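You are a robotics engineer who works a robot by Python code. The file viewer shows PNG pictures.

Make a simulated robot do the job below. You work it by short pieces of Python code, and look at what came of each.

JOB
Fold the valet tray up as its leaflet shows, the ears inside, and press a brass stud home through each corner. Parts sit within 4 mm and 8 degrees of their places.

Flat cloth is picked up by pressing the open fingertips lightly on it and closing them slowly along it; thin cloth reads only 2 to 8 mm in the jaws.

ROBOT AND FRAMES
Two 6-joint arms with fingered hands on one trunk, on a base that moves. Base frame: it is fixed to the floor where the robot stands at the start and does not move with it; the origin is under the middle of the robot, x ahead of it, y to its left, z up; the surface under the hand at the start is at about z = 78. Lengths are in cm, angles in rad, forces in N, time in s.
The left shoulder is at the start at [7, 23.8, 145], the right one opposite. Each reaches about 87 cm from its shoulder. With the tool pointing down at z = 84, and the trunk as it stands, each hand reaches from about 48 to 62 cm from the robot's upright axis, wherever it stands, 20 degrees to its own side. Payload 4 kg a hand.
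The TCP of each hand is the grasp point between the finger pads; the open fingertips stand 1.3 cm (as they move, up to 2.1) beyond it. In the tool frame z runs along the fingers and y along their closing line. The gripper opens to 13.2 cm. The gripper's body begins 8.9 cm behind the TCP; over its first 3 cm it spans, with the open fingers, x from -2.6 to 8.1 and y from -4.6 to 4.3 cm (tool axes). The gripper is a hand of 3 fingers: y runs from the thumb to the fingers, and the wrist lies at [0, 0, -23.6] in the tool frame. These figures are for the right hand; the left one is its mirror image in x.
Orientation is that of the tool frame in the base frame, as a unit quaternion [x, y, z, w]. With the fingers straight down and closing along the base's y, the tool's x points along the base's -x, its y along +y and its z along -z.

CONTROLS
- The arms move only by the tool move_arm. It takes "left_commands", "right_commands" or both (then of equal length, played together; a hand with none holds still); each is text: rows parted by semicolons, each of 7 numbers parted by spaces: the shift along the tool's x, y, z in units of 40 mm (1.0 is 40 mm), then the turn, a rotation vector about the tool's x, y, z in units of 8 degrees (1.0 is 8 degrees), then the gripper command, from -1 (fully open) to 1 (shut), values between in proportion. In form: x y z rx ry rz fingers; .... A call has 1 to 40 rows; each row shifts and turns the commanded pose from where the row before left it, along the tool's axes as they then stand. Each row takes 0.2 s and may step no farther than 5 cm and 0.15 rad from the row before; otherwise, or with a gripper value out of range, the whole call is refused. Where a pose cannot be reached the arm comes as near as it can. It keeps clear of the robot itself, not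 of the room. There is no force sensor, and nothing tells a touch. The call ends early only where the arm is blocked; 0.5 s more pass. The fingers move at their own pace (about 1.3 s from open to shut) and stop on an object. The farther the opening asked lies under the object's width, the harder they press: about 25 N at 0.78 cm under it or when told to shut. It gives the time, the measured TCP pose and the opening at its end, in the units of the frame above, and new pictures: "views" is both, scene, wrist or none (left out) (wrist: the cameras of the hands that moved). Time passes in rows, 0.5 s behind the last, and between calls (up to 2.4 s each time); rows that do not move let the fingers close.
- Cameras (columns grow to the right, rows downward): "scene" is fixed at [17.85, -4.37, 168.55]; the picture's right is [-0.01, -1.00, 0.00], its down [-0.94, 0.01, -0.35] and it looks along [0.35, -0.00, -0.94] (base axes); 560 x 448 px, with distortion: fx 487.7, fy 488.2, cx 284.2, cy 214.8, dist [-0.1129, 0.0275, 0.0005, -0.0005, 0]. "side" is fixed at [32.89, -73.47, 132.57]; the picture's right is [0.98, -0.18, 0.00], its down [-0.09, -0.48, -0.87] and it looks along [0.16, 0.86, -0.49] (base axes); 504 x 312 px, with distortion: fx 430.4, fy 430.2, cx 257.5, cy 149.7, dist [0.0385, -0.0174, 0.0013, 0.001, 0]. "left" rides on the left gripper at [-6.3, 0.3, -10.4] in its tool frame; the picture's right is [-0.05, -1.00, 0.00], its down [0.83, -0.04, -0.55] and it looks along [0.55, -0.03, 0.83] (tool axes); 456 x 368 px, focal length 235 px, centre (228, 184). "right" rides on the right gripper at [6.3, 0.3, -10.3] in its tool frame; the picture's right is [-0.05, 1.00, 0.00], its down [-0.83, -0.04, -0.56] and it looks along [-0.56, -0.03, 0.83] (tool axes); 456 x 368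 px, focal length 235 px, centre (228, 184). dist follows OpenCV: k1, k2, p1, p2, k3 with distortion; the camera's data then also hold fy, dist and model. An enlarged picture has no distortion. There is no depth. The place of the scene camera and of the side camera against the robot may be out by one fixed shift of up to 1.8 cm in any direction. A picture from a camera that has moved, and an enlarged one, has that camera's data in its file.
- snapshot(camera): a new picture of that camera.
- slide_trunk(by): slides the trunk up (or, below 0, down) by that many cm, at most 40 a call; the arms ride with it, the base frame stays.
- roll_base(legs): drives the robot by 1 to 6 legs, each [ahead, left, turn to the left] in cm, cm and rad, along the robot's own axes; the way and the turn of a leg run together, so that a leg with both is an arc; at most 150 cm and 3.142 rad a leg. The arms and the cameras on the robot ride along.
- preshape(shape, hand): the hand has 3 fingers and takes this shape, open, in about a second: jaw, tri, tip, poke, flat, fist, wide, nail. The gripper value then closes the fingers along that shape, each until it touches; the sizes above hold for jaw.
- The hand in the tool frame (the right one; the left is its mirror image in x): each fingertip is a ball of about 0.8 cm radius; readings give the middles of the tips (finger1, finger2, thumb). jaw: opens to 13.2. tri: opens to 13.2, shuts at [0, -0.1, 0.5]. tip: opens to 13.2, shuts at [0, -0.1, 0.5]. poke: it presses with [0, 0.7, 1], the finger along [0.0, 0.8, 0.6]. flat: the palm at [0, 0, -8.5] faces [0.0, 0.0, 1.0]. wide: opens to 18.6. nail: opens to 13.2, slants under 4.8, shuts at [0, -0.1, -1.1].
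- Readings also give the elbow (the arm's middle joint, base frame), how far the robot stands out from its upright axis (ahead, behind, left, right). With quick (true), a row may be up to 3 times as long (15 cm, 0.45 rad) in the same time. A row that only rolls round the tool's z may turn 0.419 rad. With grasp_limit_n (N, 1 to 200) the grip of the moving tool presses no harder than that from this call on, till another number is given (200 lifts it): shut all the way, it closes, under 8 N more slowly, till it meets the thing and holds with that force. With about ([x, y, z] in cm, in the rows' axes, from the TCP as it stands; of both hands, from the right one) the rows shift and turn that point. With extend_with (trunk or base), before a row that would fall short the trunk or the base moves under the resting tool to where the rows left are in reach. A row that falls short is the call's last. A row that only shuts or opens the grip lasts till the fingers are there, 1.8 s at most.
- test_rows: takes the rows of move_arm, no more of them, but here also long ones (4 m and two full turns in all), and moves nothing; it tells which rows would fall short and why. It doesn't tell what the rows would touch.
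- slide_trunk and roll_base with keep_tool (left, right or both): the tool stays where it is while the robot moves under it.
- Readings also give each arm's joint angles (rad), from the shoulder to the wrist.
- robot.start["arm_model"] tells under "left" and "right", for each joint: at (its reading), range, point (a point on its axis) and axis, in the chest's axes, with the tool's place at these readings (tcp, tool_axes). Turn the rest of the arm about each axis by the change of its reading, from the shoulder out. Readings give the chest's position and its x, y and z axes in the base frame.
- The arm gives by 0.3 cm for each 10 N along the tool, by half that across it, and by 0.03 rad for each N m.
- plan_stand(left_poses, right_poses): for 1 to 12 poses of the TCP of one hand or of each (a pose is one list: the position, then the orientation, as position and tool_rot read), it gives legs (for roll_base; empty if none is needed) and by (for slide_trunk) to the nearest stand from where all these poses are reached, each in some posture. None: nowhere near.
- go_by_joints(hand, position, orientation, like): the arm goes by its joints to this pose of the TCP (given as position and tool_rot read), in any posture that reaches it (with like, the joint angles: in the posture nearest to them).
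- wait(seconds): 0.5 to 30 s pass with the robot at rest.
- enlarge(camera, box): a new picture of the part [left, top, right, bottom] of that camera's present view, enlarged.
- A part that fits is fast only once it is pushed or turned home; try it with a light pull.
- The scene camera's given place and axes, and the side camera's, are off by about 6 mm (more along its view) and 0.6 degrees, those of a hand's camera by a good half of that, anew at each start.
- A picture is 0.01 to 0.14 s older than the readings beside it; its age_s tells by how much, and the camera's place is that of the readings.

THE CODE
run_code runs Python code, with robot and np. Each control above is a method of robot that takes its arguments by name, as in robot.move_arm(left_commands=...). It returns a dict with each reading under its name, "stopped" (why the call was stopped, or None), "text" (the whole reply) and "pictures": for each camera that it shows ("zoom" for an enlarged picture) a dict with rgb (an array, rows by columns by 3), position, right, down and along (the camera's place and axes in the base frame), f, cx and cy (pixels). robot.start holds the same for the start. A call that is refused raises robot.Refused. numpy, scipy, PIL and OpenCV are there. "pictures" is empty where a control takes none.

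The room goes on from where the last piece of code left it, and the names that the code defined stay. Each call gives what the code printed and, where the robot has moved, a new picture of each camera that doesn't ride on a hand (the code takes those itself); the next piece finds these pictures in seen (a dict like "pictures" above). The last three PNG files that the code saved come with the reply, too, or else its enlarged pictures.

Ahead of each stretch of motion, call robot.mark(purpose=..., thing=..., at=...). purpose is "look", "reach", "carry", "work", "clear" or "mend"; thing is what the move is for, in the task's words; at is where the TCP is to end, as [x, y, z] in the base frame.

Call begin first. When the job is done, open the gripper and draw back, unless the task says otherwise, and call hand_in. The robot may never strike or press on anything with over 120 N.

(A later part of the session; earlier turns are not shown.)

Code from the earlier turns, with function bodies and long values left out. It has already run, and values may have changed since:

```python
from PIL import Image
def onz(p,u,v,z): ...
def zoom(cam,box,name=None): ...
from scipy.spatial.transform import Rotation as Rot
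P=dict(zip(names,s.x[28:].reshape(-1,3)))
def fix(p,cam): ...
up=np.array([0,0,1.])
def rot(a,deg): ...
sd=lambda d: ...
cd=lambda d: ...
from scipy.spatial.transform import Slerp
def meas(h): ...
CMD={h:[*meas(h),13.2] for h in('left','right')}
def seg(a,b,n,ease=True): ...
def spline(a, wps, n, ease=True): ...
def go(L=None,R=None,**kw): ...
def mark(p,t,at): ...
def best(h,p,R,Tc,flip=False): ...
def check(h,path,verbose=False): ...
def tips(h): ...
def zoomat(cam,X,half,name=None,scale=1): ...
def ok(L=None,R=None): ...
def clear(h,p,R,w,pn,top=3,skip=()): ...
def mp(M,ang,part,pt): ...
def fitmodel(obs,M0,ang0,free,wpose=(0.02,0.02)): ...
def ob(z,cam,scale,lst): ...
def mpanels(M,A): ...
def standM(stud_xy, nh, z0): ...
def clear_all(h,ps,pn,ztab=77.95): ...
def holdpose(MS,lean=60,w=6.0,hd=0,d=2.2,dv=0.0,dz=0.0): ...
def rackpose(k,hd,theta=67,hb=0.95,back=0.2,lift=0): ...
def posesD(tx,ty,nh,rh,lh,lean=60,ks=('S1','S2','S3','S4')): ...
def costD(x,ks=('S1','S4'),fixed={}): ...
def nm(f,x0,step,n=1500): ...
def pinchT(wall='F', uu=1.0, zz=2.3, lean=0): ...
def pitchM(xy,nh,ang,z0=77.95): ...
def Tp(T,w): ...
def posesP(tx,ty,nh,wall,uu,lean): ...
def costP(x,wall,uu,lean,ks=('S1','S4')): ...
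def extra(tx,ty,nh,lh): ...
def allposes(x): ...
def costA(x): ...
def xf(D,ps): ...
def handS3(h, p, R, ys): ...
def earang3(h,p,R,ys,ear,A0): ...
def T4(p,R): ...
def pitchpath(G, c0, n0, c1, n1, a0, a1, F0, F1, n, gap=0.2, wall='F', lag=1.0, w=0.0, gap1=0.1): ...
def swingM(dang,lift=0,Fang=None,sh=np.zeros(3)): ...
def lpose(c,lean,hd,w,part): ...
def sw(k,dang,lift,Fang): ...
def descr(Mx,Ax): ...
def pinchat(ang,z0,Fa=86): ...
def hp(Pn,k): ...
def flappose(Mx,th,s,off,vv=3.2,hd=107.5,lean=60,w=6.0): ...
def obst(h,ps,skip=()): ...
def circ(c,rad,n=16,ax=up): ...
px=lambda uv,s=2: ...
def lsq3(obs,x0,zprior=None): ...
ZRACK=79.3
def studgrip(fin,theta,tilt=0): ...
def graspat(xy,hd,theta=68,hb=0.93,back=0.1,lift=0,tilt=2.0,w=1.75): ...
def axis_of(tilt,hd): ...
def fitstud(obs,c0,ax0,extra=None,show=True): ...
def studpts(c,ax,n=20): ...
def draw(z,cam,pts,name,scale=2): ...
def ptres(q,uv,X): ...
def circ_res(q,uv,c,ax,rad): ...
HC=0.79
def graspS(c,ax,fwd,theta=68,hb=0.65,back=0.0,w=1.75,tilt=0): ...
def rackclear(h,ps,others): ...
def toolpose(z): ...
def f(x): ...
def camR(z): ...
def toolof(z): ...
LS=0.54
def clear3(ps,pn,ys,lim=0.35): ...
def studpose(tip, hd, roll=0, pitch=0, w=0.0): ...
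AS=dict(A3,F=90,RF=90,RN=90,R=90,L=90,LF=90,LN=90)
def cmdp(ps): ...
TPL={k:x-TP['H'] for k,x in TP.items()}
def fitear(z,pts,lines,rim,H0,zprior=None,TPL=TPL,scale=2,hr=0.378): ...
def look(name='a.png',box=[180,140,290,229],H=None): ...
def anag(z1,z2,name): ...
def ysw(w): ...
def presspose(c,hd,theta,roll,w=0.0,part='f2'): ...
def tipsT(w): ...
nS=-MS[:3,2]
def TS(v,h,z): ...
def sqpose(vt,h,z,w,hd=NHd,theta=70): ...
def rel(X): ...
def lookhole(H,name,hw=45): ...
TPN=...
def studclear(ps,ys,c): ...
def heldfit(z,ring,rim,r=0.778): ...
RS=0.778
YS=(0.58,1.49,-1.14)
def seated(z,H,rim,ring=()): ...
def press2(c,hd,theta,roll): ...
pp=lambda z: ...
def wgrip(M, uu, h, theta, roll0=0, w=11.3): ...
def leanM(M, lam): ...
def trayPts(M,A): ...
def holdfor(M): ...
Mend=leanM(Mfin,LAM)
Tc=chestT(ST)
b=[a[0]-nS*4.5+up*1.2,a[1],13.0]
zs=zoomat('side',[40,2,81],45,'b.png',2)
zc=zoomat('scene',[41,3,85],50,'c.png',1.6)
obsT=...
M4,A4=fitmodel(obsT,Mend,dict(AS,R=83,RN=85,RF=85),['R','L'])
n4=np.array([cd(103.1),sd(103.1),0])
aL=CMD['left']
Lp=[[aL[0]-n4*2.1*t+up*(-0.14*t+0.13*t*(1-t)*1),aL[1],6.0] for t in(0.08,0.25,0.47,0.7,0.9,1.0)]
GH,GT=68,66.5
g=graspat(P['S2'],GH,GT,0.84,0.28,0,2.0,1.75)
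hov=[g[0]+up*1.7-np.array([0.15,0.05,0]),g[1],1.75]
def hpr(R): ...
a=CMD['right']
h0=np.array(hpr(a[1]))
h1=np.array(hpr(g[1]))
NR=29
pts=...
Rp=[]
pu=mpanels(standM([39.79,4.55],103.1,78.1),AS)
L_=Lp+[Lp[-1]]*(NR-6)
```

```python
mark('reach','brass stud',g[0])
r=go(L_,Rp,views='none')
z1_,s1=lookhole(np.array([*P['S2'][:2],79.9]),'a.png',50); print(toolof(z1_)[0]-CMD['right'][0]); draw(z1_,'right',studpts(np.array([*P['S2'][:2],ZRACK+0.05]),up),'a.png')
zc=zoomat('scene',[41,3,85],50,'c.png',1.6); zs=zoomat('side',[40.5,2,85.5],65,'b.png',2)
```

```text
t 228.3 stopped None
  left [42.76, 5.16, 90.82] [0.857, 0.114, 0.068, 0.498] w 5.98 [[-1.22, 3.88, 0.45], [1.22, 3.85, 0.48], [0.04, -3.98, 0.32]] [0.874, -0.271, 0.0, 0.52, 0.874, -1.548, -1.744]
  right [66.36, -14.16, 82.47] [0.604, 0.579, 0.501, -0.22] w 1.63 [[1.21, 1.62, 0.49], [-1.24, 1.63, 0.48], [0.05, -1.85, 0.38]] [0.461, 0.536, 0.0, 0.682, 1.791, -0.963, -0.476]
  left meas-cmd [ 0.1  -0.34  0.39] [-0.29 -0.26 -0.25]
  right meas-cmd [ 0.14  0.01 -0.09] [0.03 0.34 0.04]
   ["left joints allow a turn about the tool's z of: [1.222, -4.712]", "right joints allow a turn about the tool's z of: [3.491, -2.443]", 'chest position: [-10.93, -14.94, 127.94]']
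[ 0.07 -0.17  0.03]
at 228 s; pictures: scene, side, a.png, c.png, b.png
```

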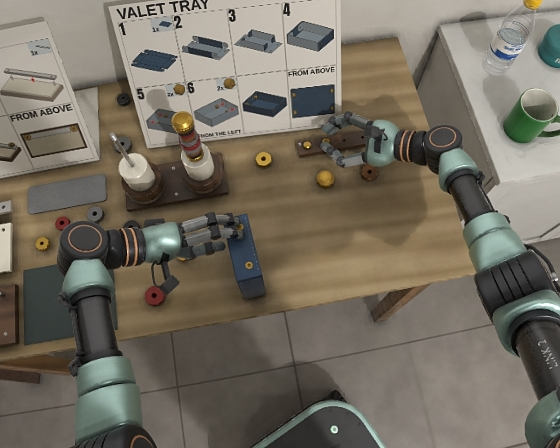

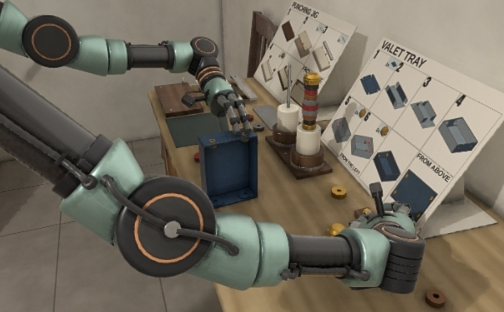

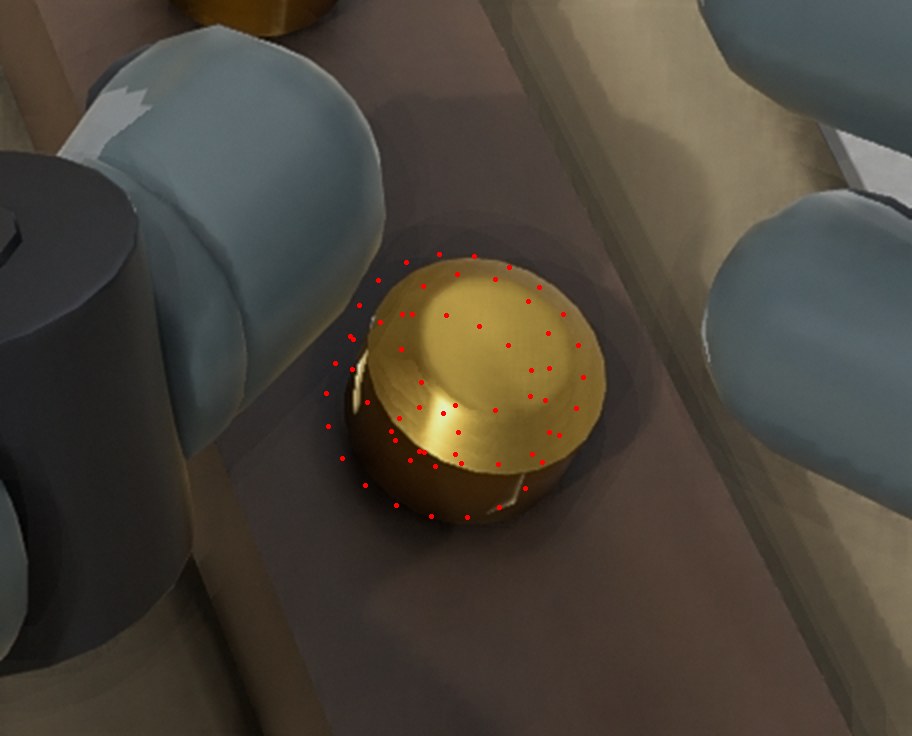

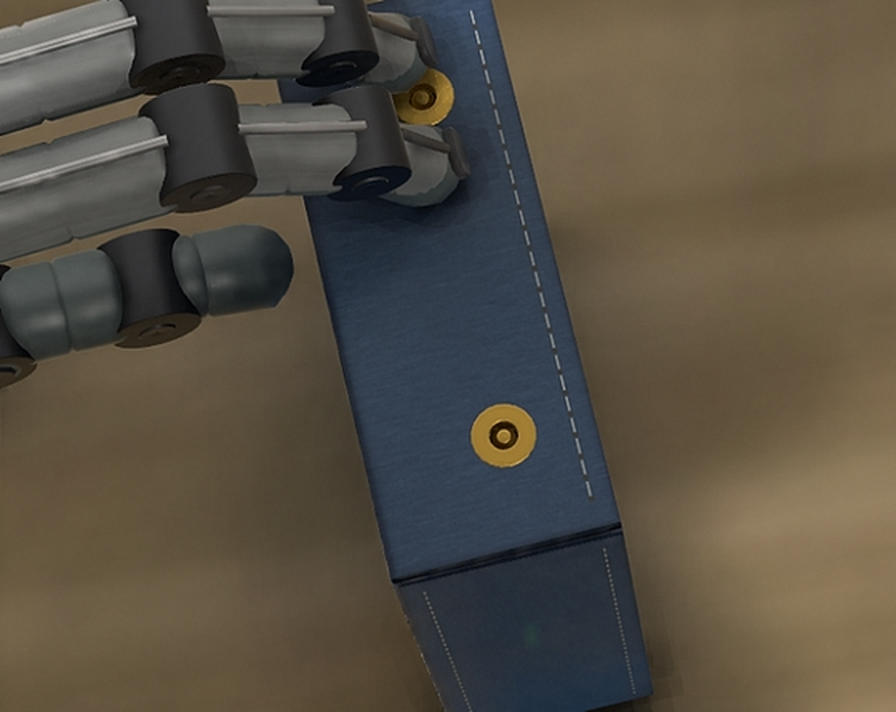

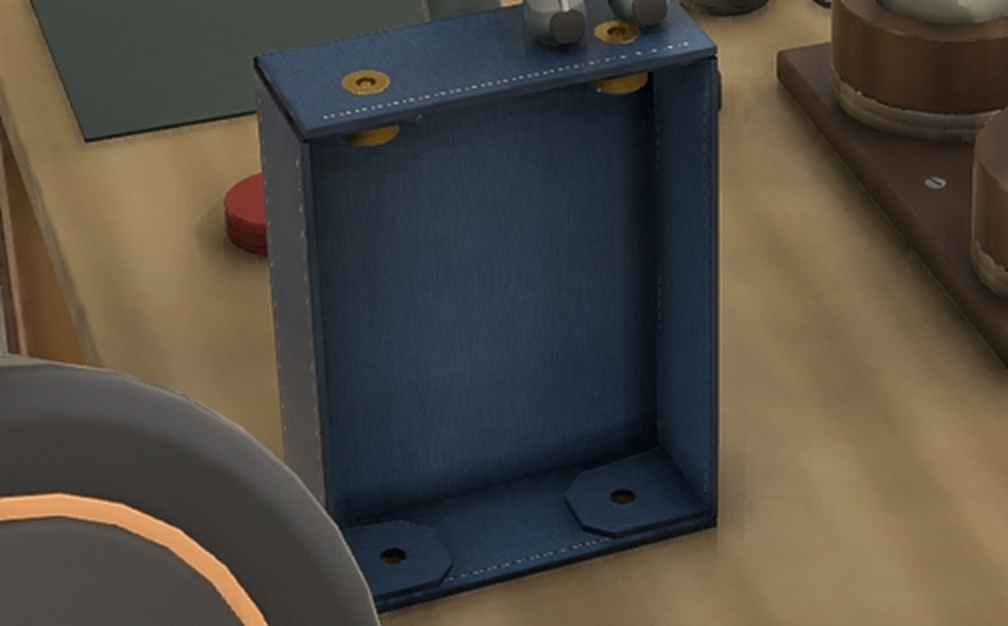

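```python
obsT=ob(zc,'scene',1.6,[((503,435),'L',(10.03,-3.4,-0.22)),((423,97),'L',(10.03,3.4,-0.22)),((392,580),'L',(7.5,-5.5,-0.2)),((621,522),'L',(11.72,-5.5,-0.2)),((652,692),'R',(-11.72,-5.5,-0.1))])+ob(zs,'side',2,[((394,555),'RN',(-9.35,-8.01,0)),((622,496),'RF',(-9.35,8.01,0)),((366,82),'L',(10.03,-3.4,-0.22)),((617,33),'L',(10.03,3.4,-0.22)),((717,526),'R',(-11.72,5.5,-0.2)),((258,55),'L',(7.5,-5.5,-0.2))])
M5,A5=fitmodel(obsT,standM([39.79,4.55],103.1,78.1),dict(AS),['R','L']); descr(M5,A5)
q=fix(z1_,'right')
ring=[(368,345),(380,308),(412,275),(455,259),(500,260),(550,280),(588,320),(605,370),(598,415),(572,452),(535,471),(490,473),(445,460),(402,430),(375,390)]
rim=[(346,420),(358,465),(390,500),(435,521),(480,523)]
c,ax=fitstud([(q,px(uv),0,RS) for uv in rim]+[(q,px(uv),HC,RS) for uv in ring],np.array([*P['S2'][:2],ZRACK]),up.astype(float))
c,ax=fitstud([(q,px(uv),0,RS) for uv in rim]+[(q,px(uv),HC,RS) for uv in ring],np.array([*P['S2'][:2],ZRACK]),up.astype(float),extra=lambda c,ax:[(c[2]-ZRACK-0.1)*5,ax[0]*3,ax[1]*3]); eo=toolof(z1_)[0]-CMD['right'][0]
g=graspat(c[:2]-eo[:2],GH,GT,0.84,0.28,0,2.0,1.75); print(g[0],CMD['right'][0],obst('right',g,('S2','S3','S4'))[:3])
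```

```text
res [0.01 0.01 0.04 0.02 0.07 0.05 0.04 0.01 0.03 0.04 0.04] {'R': 89.3, 'L': 91.1}
pitch 90.2 roll -0.4 head 103.3 centre [39.87  4.44 85.66]
   creaseN [34.44  3.29 78.2 ]   creaseF [45.14  5.82 78.13]   tipN [35.41 -0.83 78.03]   tipF [46.11  1.7  77.96]
stud [ 66.79 -13.93  79.58] tilt 1.0 hd -139.5 rms 0.008 max 0.018
stud [ 66.85 -13.85  79.4 ] tilt 0.2 hd -123.6 rms 0.010 max 0.035
[ 66.4  -14.03  80.86] [ 66.22 -14.17  82.56] [(-0.07, 't0tip', 'rack'), (0.59, 't1', 'cap'), (1.07, 'tnail', 'table')]
at 228 s; pictures: none, as the robot has not moved
```

```python
g[0]+=np.array([-0.03,-0.04,0])
path=[[g[0]+up*dz,g[1],1.75] for dz in(1.1,0.55,0.15,-0.05)]
assert ok(None,path)
r=go(None,path,views='none'); print(tips('right')[:,2]-ZRACK)
z2_=zoom('right',[180,140,290,229]); Image.fromarray(np.clip(z2_['rgb']*1.2,0,255).astype(np.uint8)).resize((912,736),Image.LANCZOS).save('a.png'); print(toolof(z2_)[0]-CMD['right'][0])
z=zoomat('scene',P['S2'],25,'b.png',1.6)
```

```text
t 229.5 stopped None
  left [42.79, 5.18, 90.72] [0.857, 0.115, 0.068, 0.497] w 5.95 [[-1.22, 3.88, 0.45], [1.22, 3.85, 0.48], [0.04, -3.98, 0.32]] [0.876, -0.271, 0.0, 0.513, 0.874, -1.545, -1.744]
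  right [66.44, -13.93, 81.15] [0.602, 0.577, 0.504, -0.223] w 1.7 [[1.21, 1.62, 0.49], [-1.24, 1.63, 0.48], [0.05, -1.85, 0.38]] [0.557, 0.508, 0.0, 0.483, 1.819, -0.998, -0.611]
  left meas-cmd [ 0.13 -0.32  0.29] [-0.2  -0.19 -0.14]
  right meas-cmd [0.07 0.14 0.34] [0.61 0.27 0.14]
   ["right joints allow a turn about the tool's z of: [3.665, -2.269]", 'chest position: [-11.2, -14.89, 128.08]']
[3.21 1.1  1.16]
[0.09 0.07 0.28]
at 230 s; pictures: scene, side, a.png, b.png
```

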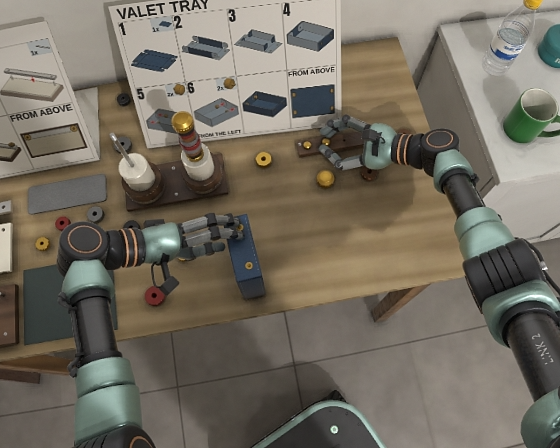

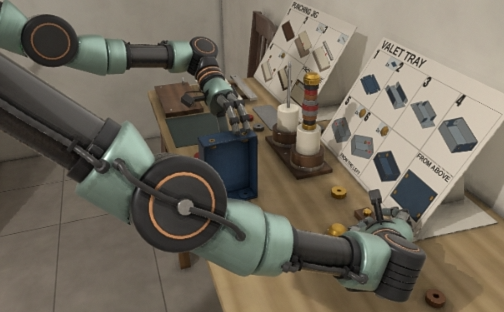

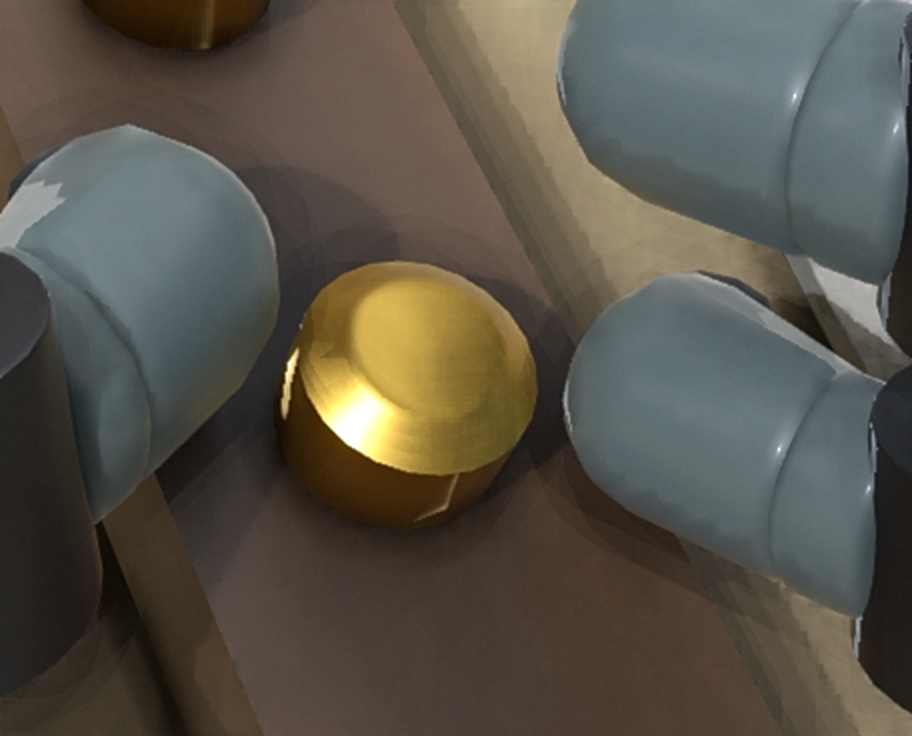

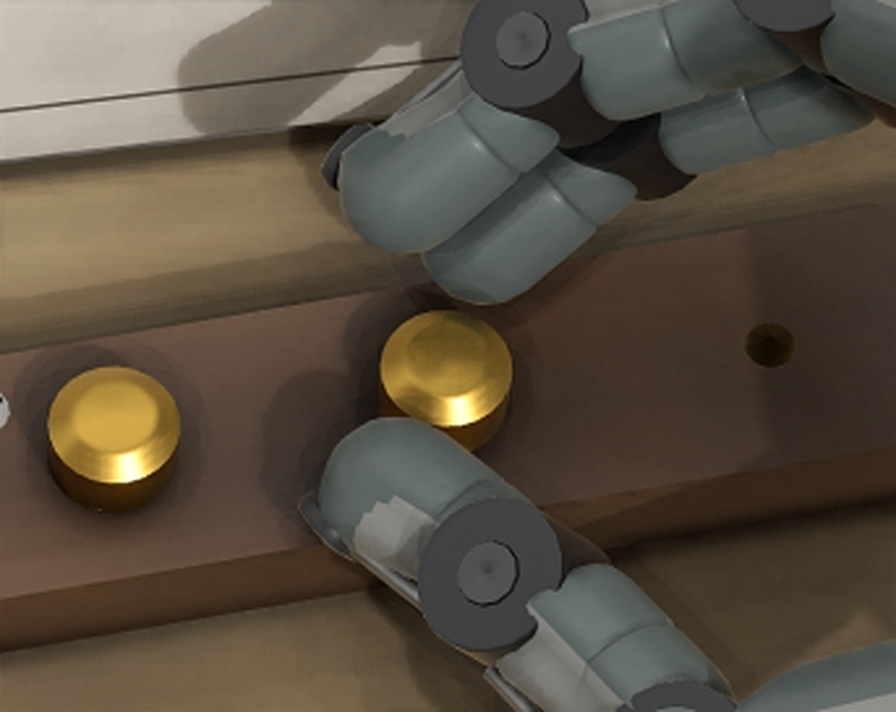

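```python
aT=meas('right')[1].T@up
cT,a_=heldfit(z2_,[(302,335),(318,297),(355,270),(400,261),(450,272),(497,302),(528,345),(537,385),(525,430),(495,460),(450,474),(400,469),(350,445),(315,405),(300,365)],[(277,420),(288,465),(320,502),(365,523),(410,528)])
print(cT,a_,aT)
for b in np.array([[-1.24,1.45,0.55],[0,-1.25,0.42]]): d=b-cT; print('h %.2f'%(d@aT), 'fwd %.2f'%(-(meas('right')[1]@d)@[cd(GH),sd(GH),0]))
MS=standM([39.82,4.52],103.3,78.05); NHd=103.3; pn=mpanels(MS,AS); vS=MS[:3,0].copy(); nS=-MS[:3,2]; C0=np.array([*MS[:2,3],0])
HNm=mp(MS,AS,'R',(-10.03,-3.4,0)); HNm[2]=78.44; HFm=mp(MS,AS,'R',(-10.03,3.4,0)); HFm[2]=78.44; print(HNm,HFm)
c_save=cT.copy(); fT=meas('right')[1].T@np.array([cd(GH),sd(GH),0])
def topclear(ps,ys):
    X_,r_,N_=handS3('right',ps[0],ps[1],ys); out=[]
    for c in(HNm,HFm):
        d=np.hypot(np.maximum(np.linalg.norm(X_[:,:2]-c[:2],axis=1)-0.78,0),np.maximum(91.7-X_[:,2],0))-r_; out.append((round(float(d.min()),2),N_[d.argmin()]))
    return min(out)
for bk in(0,0.2):
  cT=c_save+fT*bk
  for psi in(40,43.5,47):
    ps=studpose(HFm-up*0.35,NHd-psi,0,0); hv=[ps[0]+up*1.9,ps[1],0]; print(bk,psi,'m %.2f'%best('right',ps[0],ps[1],Tc)[1],[x for x in clear3(ps,pn,YS,0.3) if x[2] not in('table','endR')][:5],topclear(hv,YS),[x for x in clear3(hv,pn,YS,1.0) if x[1]=='cam'])
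cT=c_save
```

```text
stud [ 66.87 -13.81  79.4 ] tilt 1.4 hd -129.1 rms 0.006 max 0.016
[-1.44 -0.2   0.97] [ 0.86  0.3  -0.41] [ 0.86  0.31 -0.39]
h 0.86 fwd 0.10
h 1.13 fwd 0.10
[37.07  1.37 78.44] [43.69  2.94 78.44]
0 40 m 0.44 [(-0.08, 'f20', 'wallF'), (0.09, 'f2nail', 'wallF'), (0.12, 'f20tip', 'wallF'), (0.19, 'f2nail', 'earRF'), (0.22, 'f11', 'wallF')] (1.81, 'cam') [(0.81, 'cam', 'endL')]
0 43.5 m 0.39 [(0.07, 'f20', 'wallF'), (0.16, 'f2nail', 'wallF'), (0.19, 'f20tip', 'wallF'), (0.19, 'f2nail', 'earRF'), (0.27, 'f20tip', 'earRF')] (1.4, 'cam') [(0.37, 'cam', 'endL'), (0.58, 'cam', 'earLN'), (0.87, 'cam', 'wallN')]
0 47 m 0.35 [(0.08, 't2', 'wallN'), (0.19, 'f20', 'wallF'), (0.19, 'f2nail', 'earRF'), (0.22, 'f2nail', 'wallF'), (0.26, 'f20tip', 'wallF')] (0.99, 'cam') [(-0.07, 'cam', 'endL'), (0.13, 'cam', 'earLN'), (0.37, 'cam', 'wallN')]
0.2 40 m 0.44 [(0.1, 'f20', 'wallF'), (0.19, 'f2nail', 'earRF'), (0.21, 'f2nail', 'wallF'), (0.25, 'f20tip', 'wallF'), (0.27, 'f20tip', 'earRF')] (1.98, 'cam') [(0.96, 'cam', 'endL')]
0.2 43.5 m 0.39 [(0.19, 'f2nail', 'earRF'), (0.23, 'f20', 'wallF'), (0.27, 'f20tip', 'earRF'), (0.3, 'f2nail', 'wallF')] (1.56, 'cam') [(0.52, 'cam', 'endL'), (0.73, 'cam', 'earLN'), (0.92, 'cam', 'wallN')]
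0.2 47 m 0.35 [(0.01, 't2', 'wallN'), (0.19, 'f2nail', 'earRF'), (0.27, 'f20tip', 'earRF')] (1.15, 'cam') [(0.06, 'cam', 'endL'), (0.27, 'cam', 'earLN'), (0.4, 'cam', 'wallN')]
at 230 s; pictures: none, as the robot has not moved
```

```python
a=CMD['right']
path=[[a[0],a[1],0.0]]+[[a[0]+up*dz,a[1],0.0] for dz in(0.25,0.55,1.05,1.7)]
mark('carry','brass stud',studpose(HFm,NHd-43.5)[0])
r=go(None,path,views='none',grasp_limit_n=5); print(tips('right')[:,2]-ZRACK)
z3_=zoom('right',[180,140,290,229]); Image.fromarray(np.clip(z3_['rgb']*1.2,0,255).astype(np.uint8)).resize((912,736),Image.LANCZOS).save('a.png'); anag(z2_,z3_,'c.png')
```

```text
t 231.8 stopped None
  left [42.73, 5.22, 90.77] [0.857, 0.114, 0.068, 0.498] w 5.95 [[-1.22, 3.88, 0.45], [1.22, 3.85, 0.48], [0.04, -3.98, 0.32]] [0.874, -0.271, 0.0, 0.518, 0.874, -1.548, -1.744]
  right [66.4, -14.01, 82.41] [0.604, 0.578, 0.502, -0.22] w 0.59 [[1.21, 0.63, 0.44], [-1.2, 1.29, 0.62], [0.02, -1.45, 0.43]] [0.473, 0.531, 0.0, 0.665, 1.787, -0.965, -0.482]
  left meas-cmd [ 0.07 -0.28  0.34] [-0.29 -0.26 -0.25]
  right meas-cmd [ 0.03  0.06 -0.1 ] [ 0.16  0.3  -0.05]
   ["right joints allow a turn about the tool's z of: [3.491, -2.443]", 'chest position: [-11.08, -14.88, 127.92]']
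[4.18 2.24 2.5 ]
at 232 s; pictures: scene, side, a.png, c.png
```

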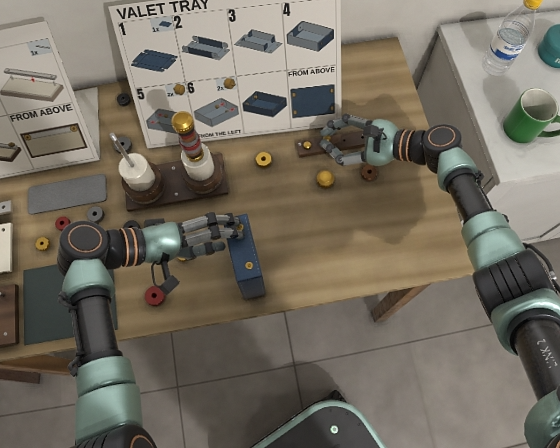

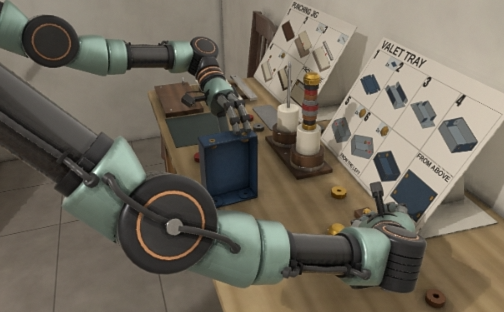

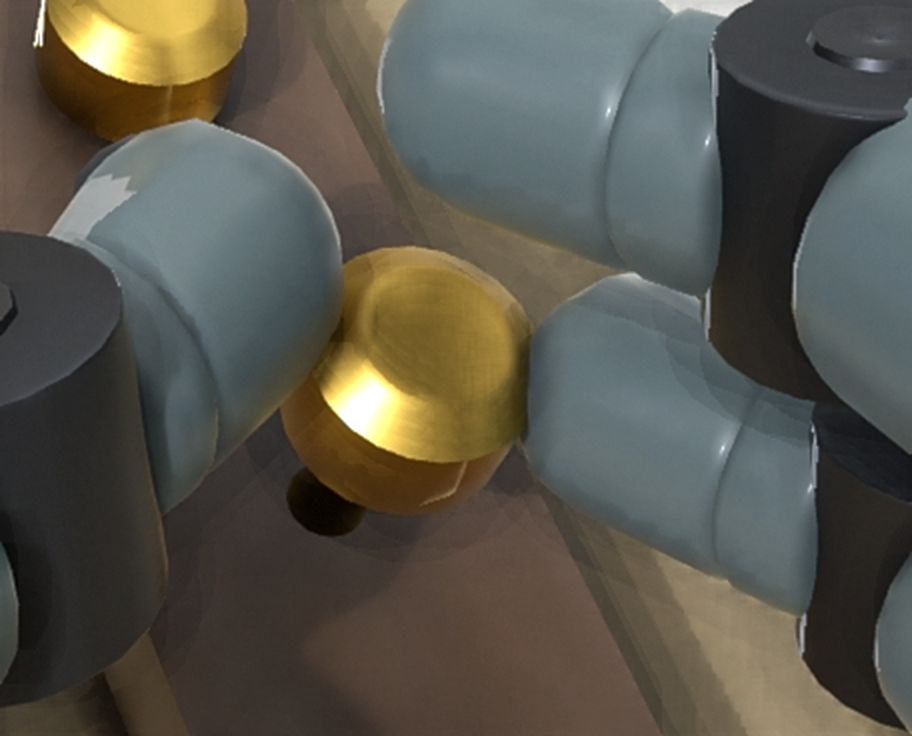

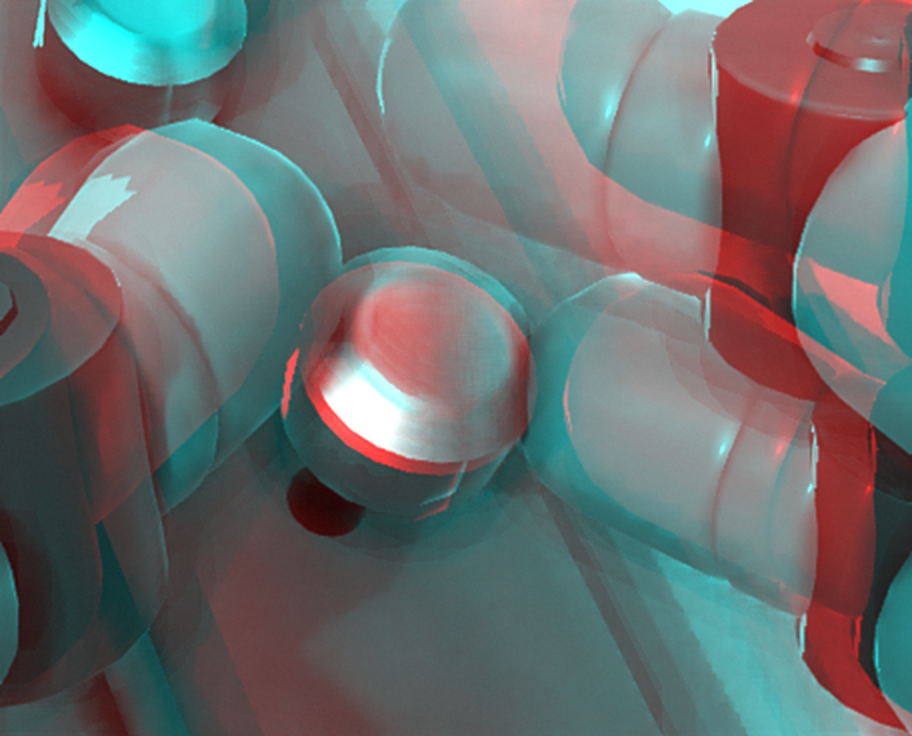

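```python
zH=z3_; a0=aT.copy(); a_b=a_.copy()
cT,a_=heldfit(z3_,[(345,261),(385,247),(430,249),(475,268),(512,300),(312,372),(335,412),(370,442),(410,459),(455,462),(495,453)],[(282,410),(292,450),(322,485),(365,507),(410,514),(455,506),(490,485)])
aT=a0+(a_-a_b); aT/=np.linalg.norm(aT); print(cT,a_,aT); YS=(0.63,1.35,-1.4)
HDF=NHd-44; fwF=np.array([cd(HDF),sd(HDF),0])
for pit in(0,-1.5):
    ps=studpose(HFm-up*0.35,HDF,0,pit); hv=[ps[0]+up*1.9,ps[1],0]; print('m %.2f'%best('right',ps[0],ps[1],Tc)[1],[x for x in clear3(ps,pn,YS,0.3)][:7],[x for x in clear3(hv,pn,YS,1.0) if x[1]=='cam'],hpr(ps[1]))
off=np.array([0.12,0,0]); PIT=-0.5
hovF=studpose(HFm-off+up*1.0-fwF*0.8,HDF,0,PIT); preF=studpose(HFm-off+up*1.8-fwF*1.8-nS*3.6,HDF+2,0,PIT)
a=CMD['right']; sl=Slerp([0,1],Rot.from_matrix([a[1],preF[1]]))
m1=[a[0]+np.array([-1.5,0.0,2.0]),sl(0.05).as_matrix(),0.0]; m2=[np.array([56.0,-11.5,85.0]),sl(0.45).as_matrix(),0.0]; m3=[np.array([47.0,-6.0,83.6]),sl(0.85).as_matrix(),0.0]
path=spline(a,[m1,m2,m3,preF,hovF],16)
print([clear3(ps,pn,YS,2.5)[:1] for ps in path[-6:]], min(obst('right',[ps[0],ps[1],1.0],('S4','S3','S2'))[0] for ps in path)); check('right',path); print(ok(None,path))
```

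```text
stud [ 66.91 -14.    80.83] tilt 1.7 hd -123.2 rms 0.013 max 0.031
[-1.33 -0.15  0.96] [ 0.85  0.31 -0.43] [ 0.86  0.32 -0.41]
m 0.40 [(0.02, 'f2nail', 'earRF'), (0.1, 'tnail', 'earRF'), (0.12, 'f20tip', 'earRF'), (0.16, 'f20', 'wallF'), (0.22, 't0tip', 'earRF'), (0.22, 'tnail', 'base'), (0.25, 'f2nail', 'endR')] [(0.17, 'cam', 'endL'), (0.38, 'cam', 'earLN'), (0.73, 'cam', 'wallN')] (np.float64(59.300000000000004), np.float64(66.02864967714977), np.float64(-20.26032725967484))
m 0.38 [(0.04, 'f2nail', 'earRF'), (0.11, 'tnail', 'earRF'), (0.12, 'f20tip', 'earRF'), (0.21, 'f20', 'wallF'), (0.21, 't0tip', 'earRF'), (0.25, 'tnail', 'base'), (0.27, 'f2nail', 'endR')] [(0.44, 'cam', 'endL'), (0.63, 'cam', 'earLN'), (0.8, 'cam', 'wallN')] (np.float64(59.29999999999999), np.float64(67.52864967714979), np.float64(-20.260327259674835))
[[], [], [], [(1.13, 't2', 'wallN')], [(0.22, 't2', 'wallN')], [(-0.09, 't2', 'wallN')]] (1.82, 'f2nail', 'table')
right min margin 0.41 max step 0.13 [-0.18  0.03  1.69  0.89 -0.56  0.24]
True
at 232 s; pictures: scene, side
```

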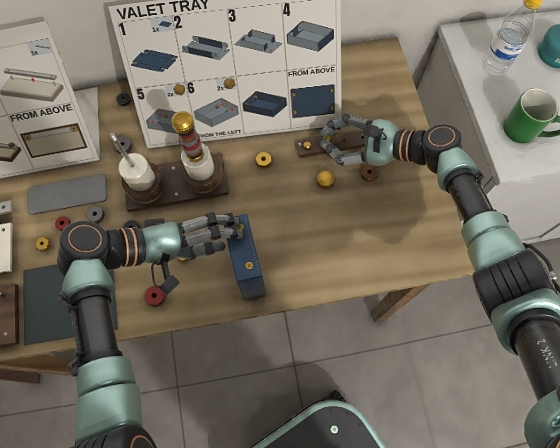

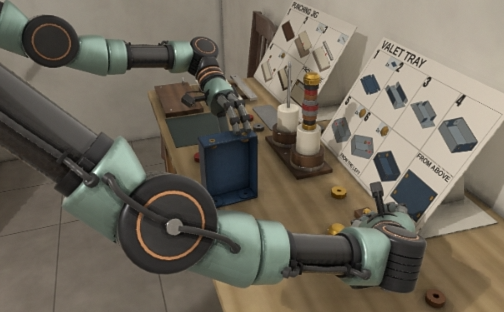

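```python
HDF=NHd-42; fwF=np.array([cd(HDF),sd(HDF),0]); PIT=-1.5
hovF=studpose(HFm-off+up*1.0-nS*0.6-vS*0.3,HDF,0,PIT); preF=studpose(HFm-off+up*1.7-nS*4.2-vS*0.5,HDF+3,0,PIT)
sl=Slerp([0,1],Rot.from_matrix([a[1],preF[1]]))
m1=[a[0]+np.array([-1.5,0.0,2.0]),sl(0.05).as_matrix(),0.0]; m2=[np.array([56.0,-11.5,85.0]),sl(0.45).as_matrix(),0.0]; m3=[np.array([47.5,-6.0,83.6]),sl(0.85).as_matrix(),0.0]
path=spline(a,[m1,m2,m3,preF,hovF],16)
cl=[clear3([ps[0]+off,ps[1]],pn,YS,2.5)[:2] for ps in path[-5:]]; print(cl,clear3(studpose(HFm-up*0.35,HDF,0,PIT),pn,YS,0.3)); assert min(c[0][0] for c in cl if c)>0.25
assert ok(None,path)
r=go(None,path,views='none')
z1_=zoom('right',[180,140,290,229]); pt,Rt_=toolof(z1_); print(pt-CMD['right'][0]); anag(zH,z1_,'b.png')
z2_=zoom('right',[170,140,300,245]); Image.fromarray(np.clip(z2_['rgb']*1.8,0,255).astype(np.uint8)).resize((912,736),Image.LANCZOS).save('a.png')
```

```text
[[], [(2.16, 'f1nail', 'wallF'), (2.5, 'f10tip', 'wallF')], [(1.6, 'f1nail', 'wallF'), (1.68, 'f10tip', 'wallF')], [(0.74, 't2', 'wallN'), (0.94, 'f2nail', 'wallF')], [(0.4, 't2', 'wallN'), (0.56, 'f20', 'wallF')]] [(0.04, 'f2nail', 'earRF'), (0.11, 'tnail', 'earRF'), (0.12, 'f20tip', 'earRF'), (0.13, 'f20', 'wallF'), (0.21, 't0tip', 'earRF'), (0.27, 'f2nail', 'endR'), (0.28, 'f2nail', 'wallF'), (0.28, 'tnail', 'base'), (0.3, 'f11', 'wallF'), (1.0, 't1', 'table')]
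t 236.2 stopped None
  left [42.7, 5.24, 90.77] [0.857, 0.115, 0.067, 0.498] w 5.95 [[-1.22, 3.88, 0.45], [1.22, 3.85, 0.48], [0.04, -3.98, 0.32]] [0.878, -0.271, 0.0, 0.511, 0.874, -1.546, -1.744]
  right [42.94, 2.27, 81.32] [0.629, 0.545, 0.518, -0.197] w 0.68 [[1.21, 0.63, 0.44], [-1.2, 1.37, 0.69], [0.0, -1.19, 0.4]] [-0.171, 0.052, 0.0, 1.663, 1.0, -0.576, 0.15]
  left meas-cmd [ 0.04 -0.26  0.34] [-0.31 -0.1  -0.2 ]
  right meas-cmd [-0.    0.19 -0.22] [-0.11  0.24  0.36]
   ["right joints allow a turn about the tool's z of: [2.793, -3.142]", 'chest position: [-11.06, -14.94, 128.03]']
[ 0.02 -0.07 -0.2 ]
at 236 s; pictures: scene, side, b.png, a.png
```

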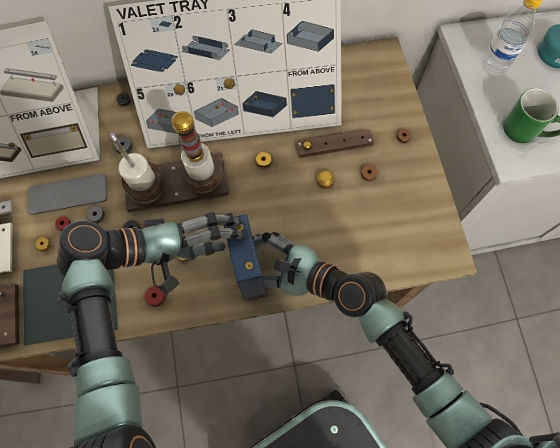

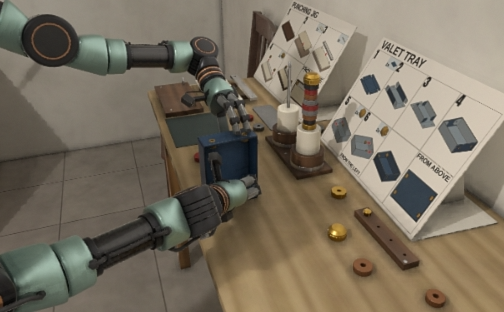

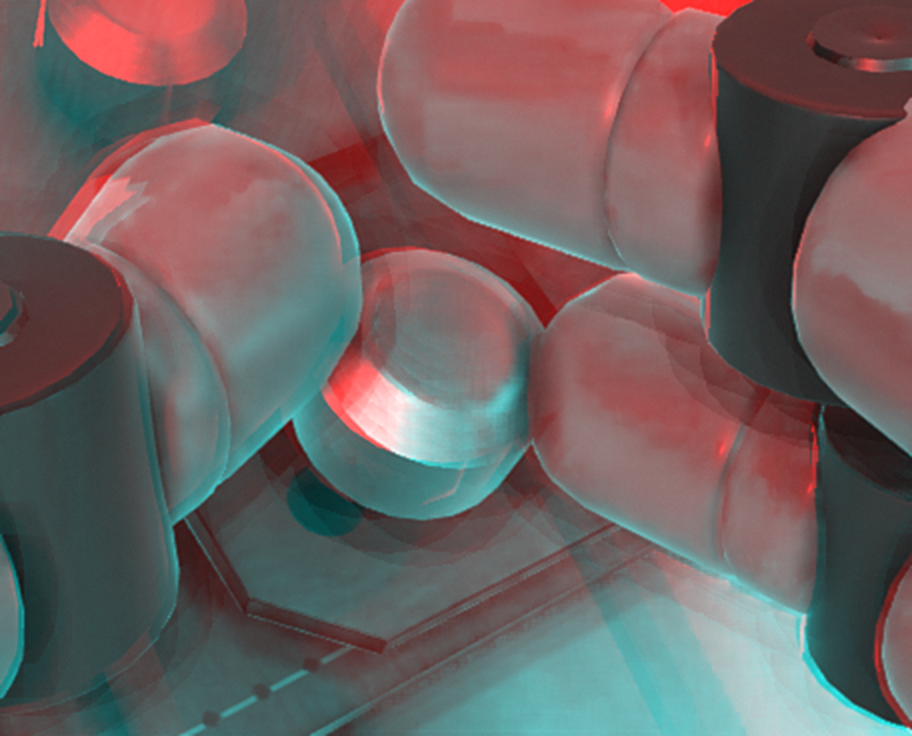

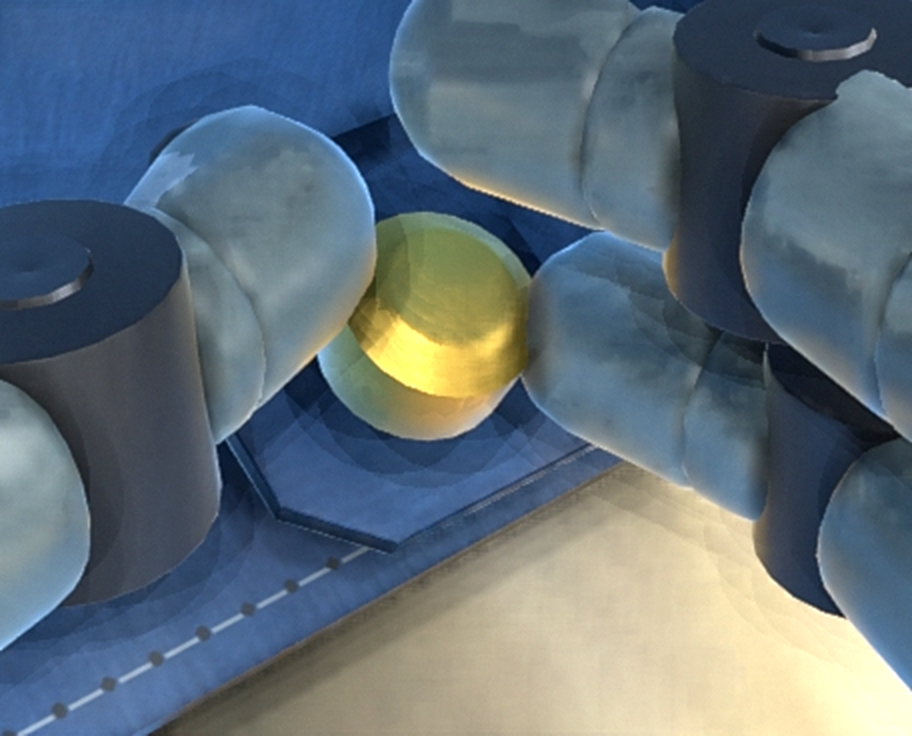

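```python
cT_old=cT.copy(); a_o=a_.copy()
cT,a_=heldfit(z2_,[(378,222),(415,212),(455,216),(495,238),(525,272),(349,322),(370,360),(405,386),(445,396),(485,393)],[(317,360),(328,390),(355,420),(390,436),(430,440),(465,431),(492,413)])
aT=a0+(a_-a_b); aT/=np.linalg.norm(aT); pt,Rt_=toolof(z2_); print(cT,cT-cT_old,a_-a_o,Rt_@aT)
TPF={k:rot(up,0.7)@x for k,x in TPL.items()}; TPN2={k:rot(up,0.7)@x for k,x in TPN.items()}
H=fitear(z2_,dict(A=(279,505),B=(393,538)),[(('B','Rt'),(588,446)),(('A','C'),(238,437))],[],HFm,zprior=None,TPL=TPF)
H=fitear(z2_,dict(A=(279,505),B=(393,538)),[(('B','Rt'),(588,446)),(('A','C'),(238,437))],[],HFm,zprior=(78.44,5),TPL=TPF)
tip=pt+Rt_@(cT-aT*LS); print('tip',tip,'to hole',H-tip)
q=fix(z2_,'right'); print([rel(onz(q,*px(uv),78.22))[:2]-rel(H)[:2] for uv in[(333,563),(291,586),(248,609),(204,633)]])
z4_=zoom('right',[170,140,300,245]); anag(z2_,z4_,'b.png')
zq=zoom('right',[0,200,130,305]); Image.fromarray(np.clip(zq['rgb']*1.8,0,255).astype(np.uint8)).resize((912,736),Image.LANCZOS).save('a.png')
```

```text
stud [43.43  2.13 79.85] tilt 3.2 hd -89.3 rms 0.010 max 0.022
[-1.3  -0.1   0.88] [ 0.03  0.06 -0.08] [-0.01  0.03 -0.  ] [ 0.02 -0.04  1.  ]
hole [43.84  2.84 78.35 -2.35] res [-0.   -0.01 -0.    0.03 -0.01  0.01 -0.  ]
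hole [43.8   2.81 78.44 -2.32] res [-0.   -0.01  0.    0.03 -0.01  0.01 -0.   -0.  ]
tip [43.42  2.15 79.31] to hole [ 0.39  0.66 -0.87]
[array([-1.33,  1.38]), array([-1.75,  1.38]), array([-2.16,  1.38]), array([-2.58,  1.38])]
at 236 s; pictures: b.png, a.png
```

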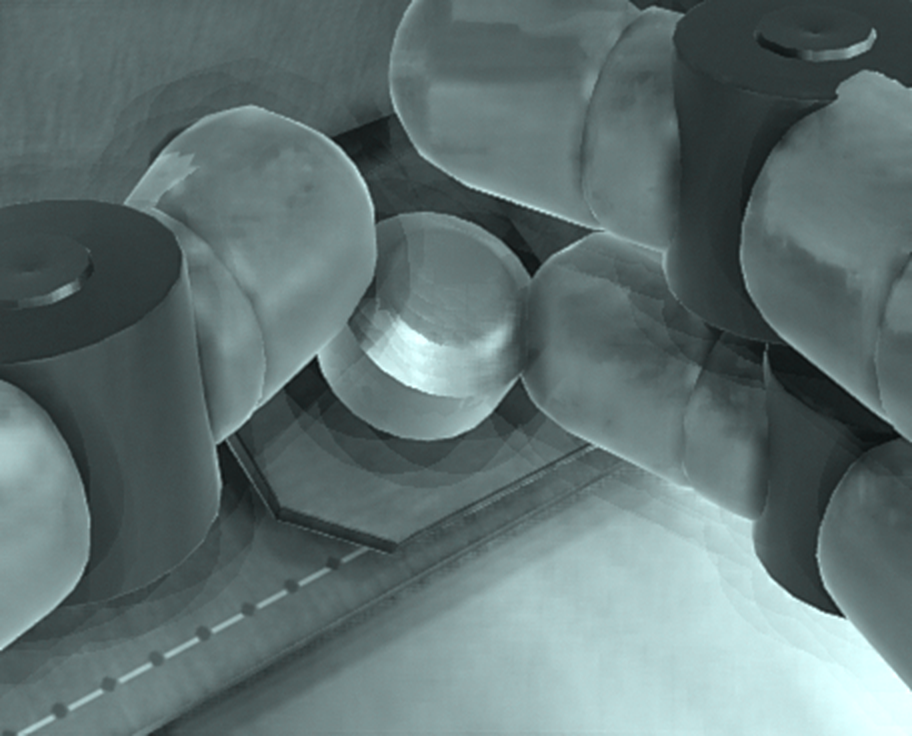

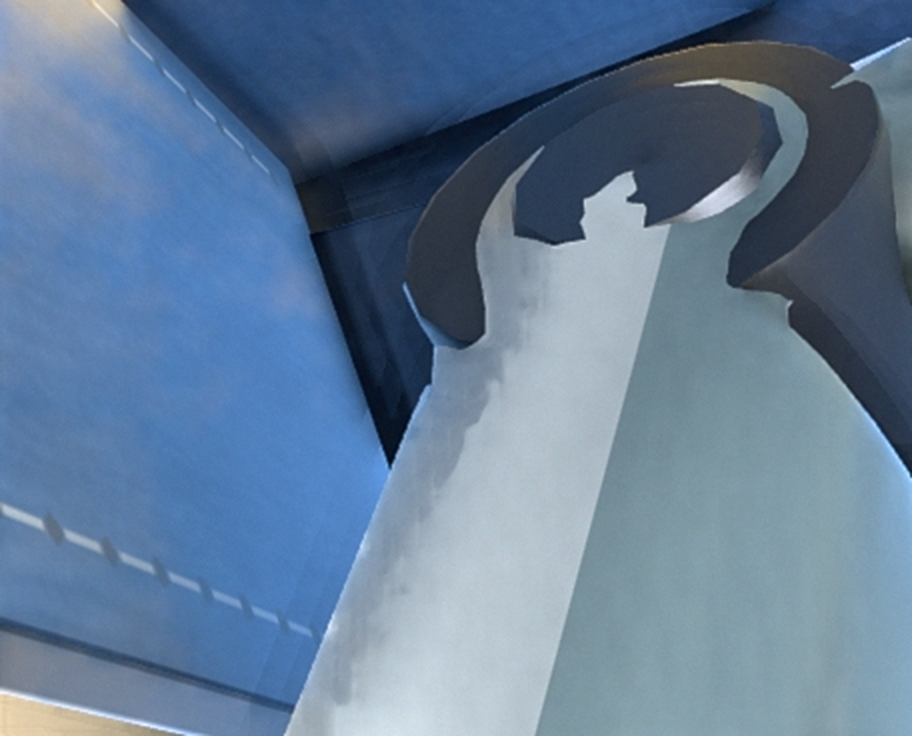

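```python
a=CMD['right']; d=np.array([0.43,0.64,-0.52])
path=[[a[0]+d*[0.6,0.6,0.3],a[1],0.0],[a[0]+d*[0.95,0.95,0.7],a[1],0.0],[a[0]+d,a[1],0.0]]
assert ok(None,path)
r=go(None,path,views='none')
z3_=zoom('right',[170,140,300,245]); pt,Rt_=toolof(z3_); print(pt-CMD['right'][0]); Image.fromarray(np.clip(z3_['rgb']*1.8,0,255).astype(np.uint8)).resize((912,736),Image.LANCZOS).save('a.png'); anag(z2_,z3_,'b.png')
```

```text
t 237.1 stopped None
  left [42.72, 5.26, 90.77] [0.857, 0.115, 0.068, 0.498] w 5.96 [[-1.22, 3.88, 0.45], [1.22, 3.85, 0.48], [0.04, -3.98, 0.32]] [0.878, -0.271, 0.0, 0.511, 0.874, -1.545, -1.744]
  right [43.48, 2.78, 80.96] [0.629, 0.543, 0.519, -0.197] w 0.69 [[1.21, 0.63, 0.44], [-1.2, 1.37, 0.69], [0.02, -1.16, 0.4]] [-0.147, 0.044, 0.0, 1.627, 1.007, -0.571, 0.133]
  left meas-cmd [ 0.06 -0.24  0.34] [-0.29 -0.2  -0.15]
  right meas-cmd [ 0.11  0.06 -0.06] [0.07 0.22 0.2 ]
   ["right joints allow a turn about the tool's z of: [2.793, -3.142]", 'chest position: [-11.06, -14.93, 128.03]']
[ 0.11 -0.09 -0.02]
at 237 s; pictures: scene, side, a.png, b.png
```

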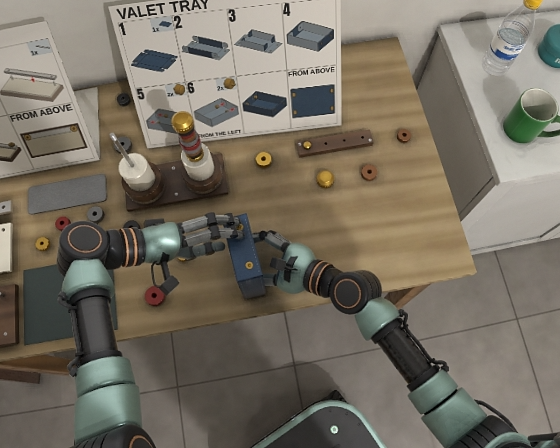

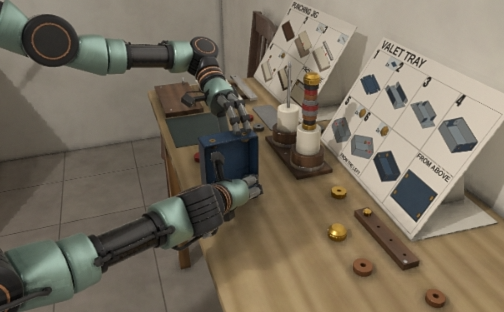

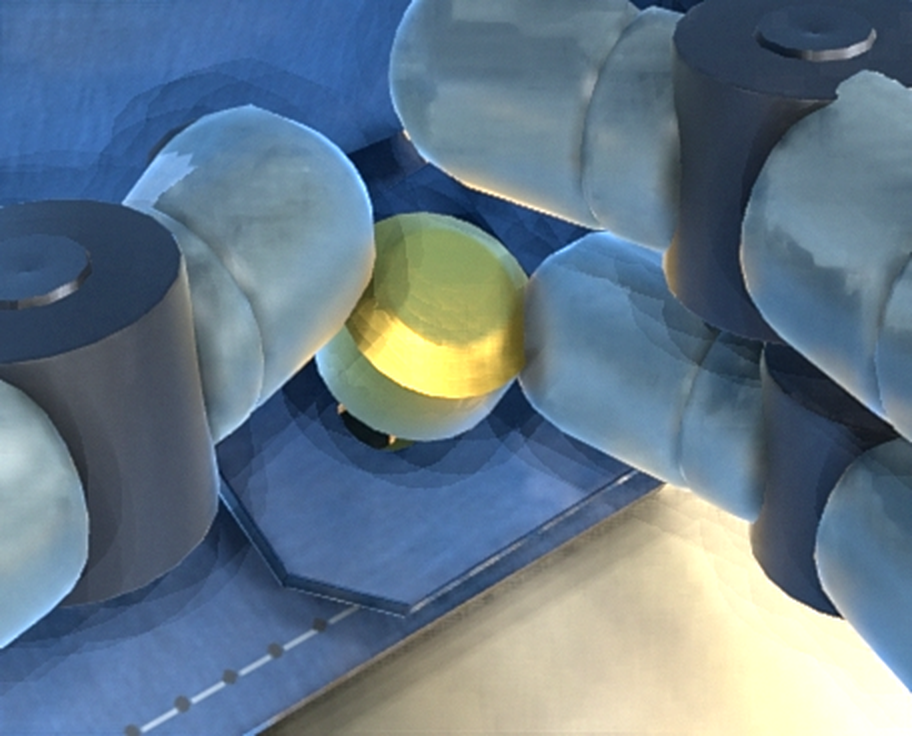

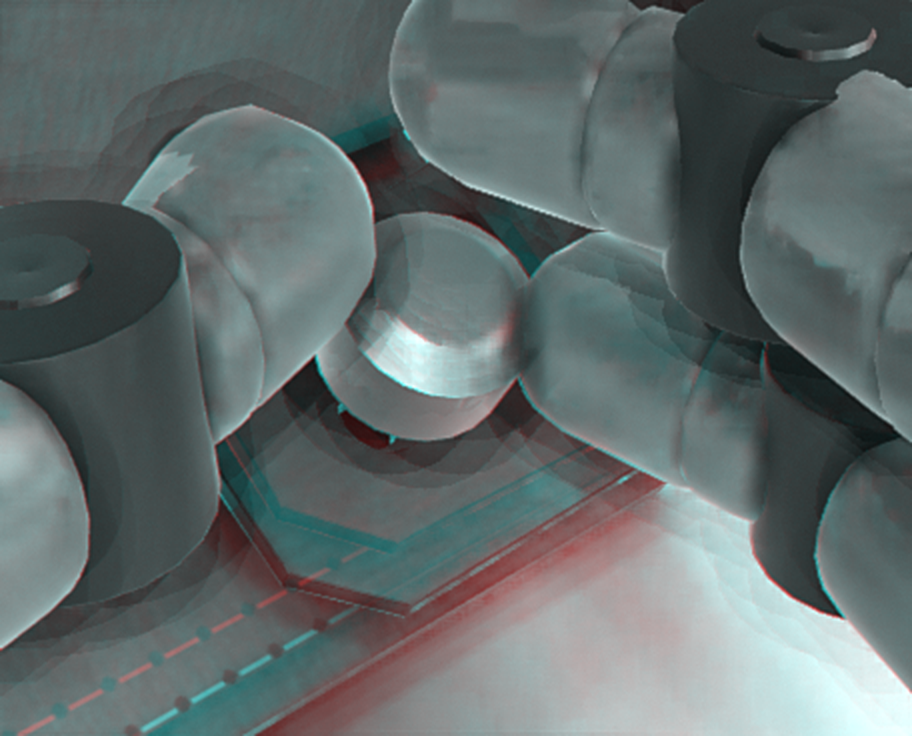

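```python
H=fitear(z3_,dict(A=(287,573),B=(408,604)),[(('B','Rt'),(628,470)),(('A','C'),(226,481))],[(341,418),(360,441),(388,451)],HFm,zprior=None,TPL=TPF)
H=fitear(z3_,dict(A=(287,573),B=(408,604)),[(('B','Rt'),(628,470)),(('A','C'),(226,481))],[(341,418),(360,441),(388,451)],HFm,zprior=(78.46,5),TPL=TPF)
tip=pt+Rt_@(cT-aT*LS); print('tip',tip,'to hole',H-tip)
q=fix(z3_,'right'); print([rel(onz(q,*px(uv),78.24))[:2]-rel(H)[:2] for uv in[(319,625),(275,651),(230,677),(182,704)]])
draw(z3_,'right',studpts(pt+Rt_@cT,Rt_@aT)[52:]+circ(H,0.385),'a.png')
```

```text
hole [44.06  2.86 78.29  0.96] res [ 0.01 -0.01  0.01  0.    0.01  0.    0.01  0.01 -0.01  0.  ]
hole [44.    2.8  78.46  1.08] res [-0.   -0.    0.01  0.01  0.01 -0.01  0.01 -0.   -0.02  0.   -0.  ]
tip [43.93  2.78 78.97] to hole [ 0.06  0.02 -0.51]
[array([-1.42,  1.3 ]), array([-1.83,  1.31]), array([-2.24,  1.32]), array([-2.66,  1.32])]
at 237 s; pictures: a.png
```

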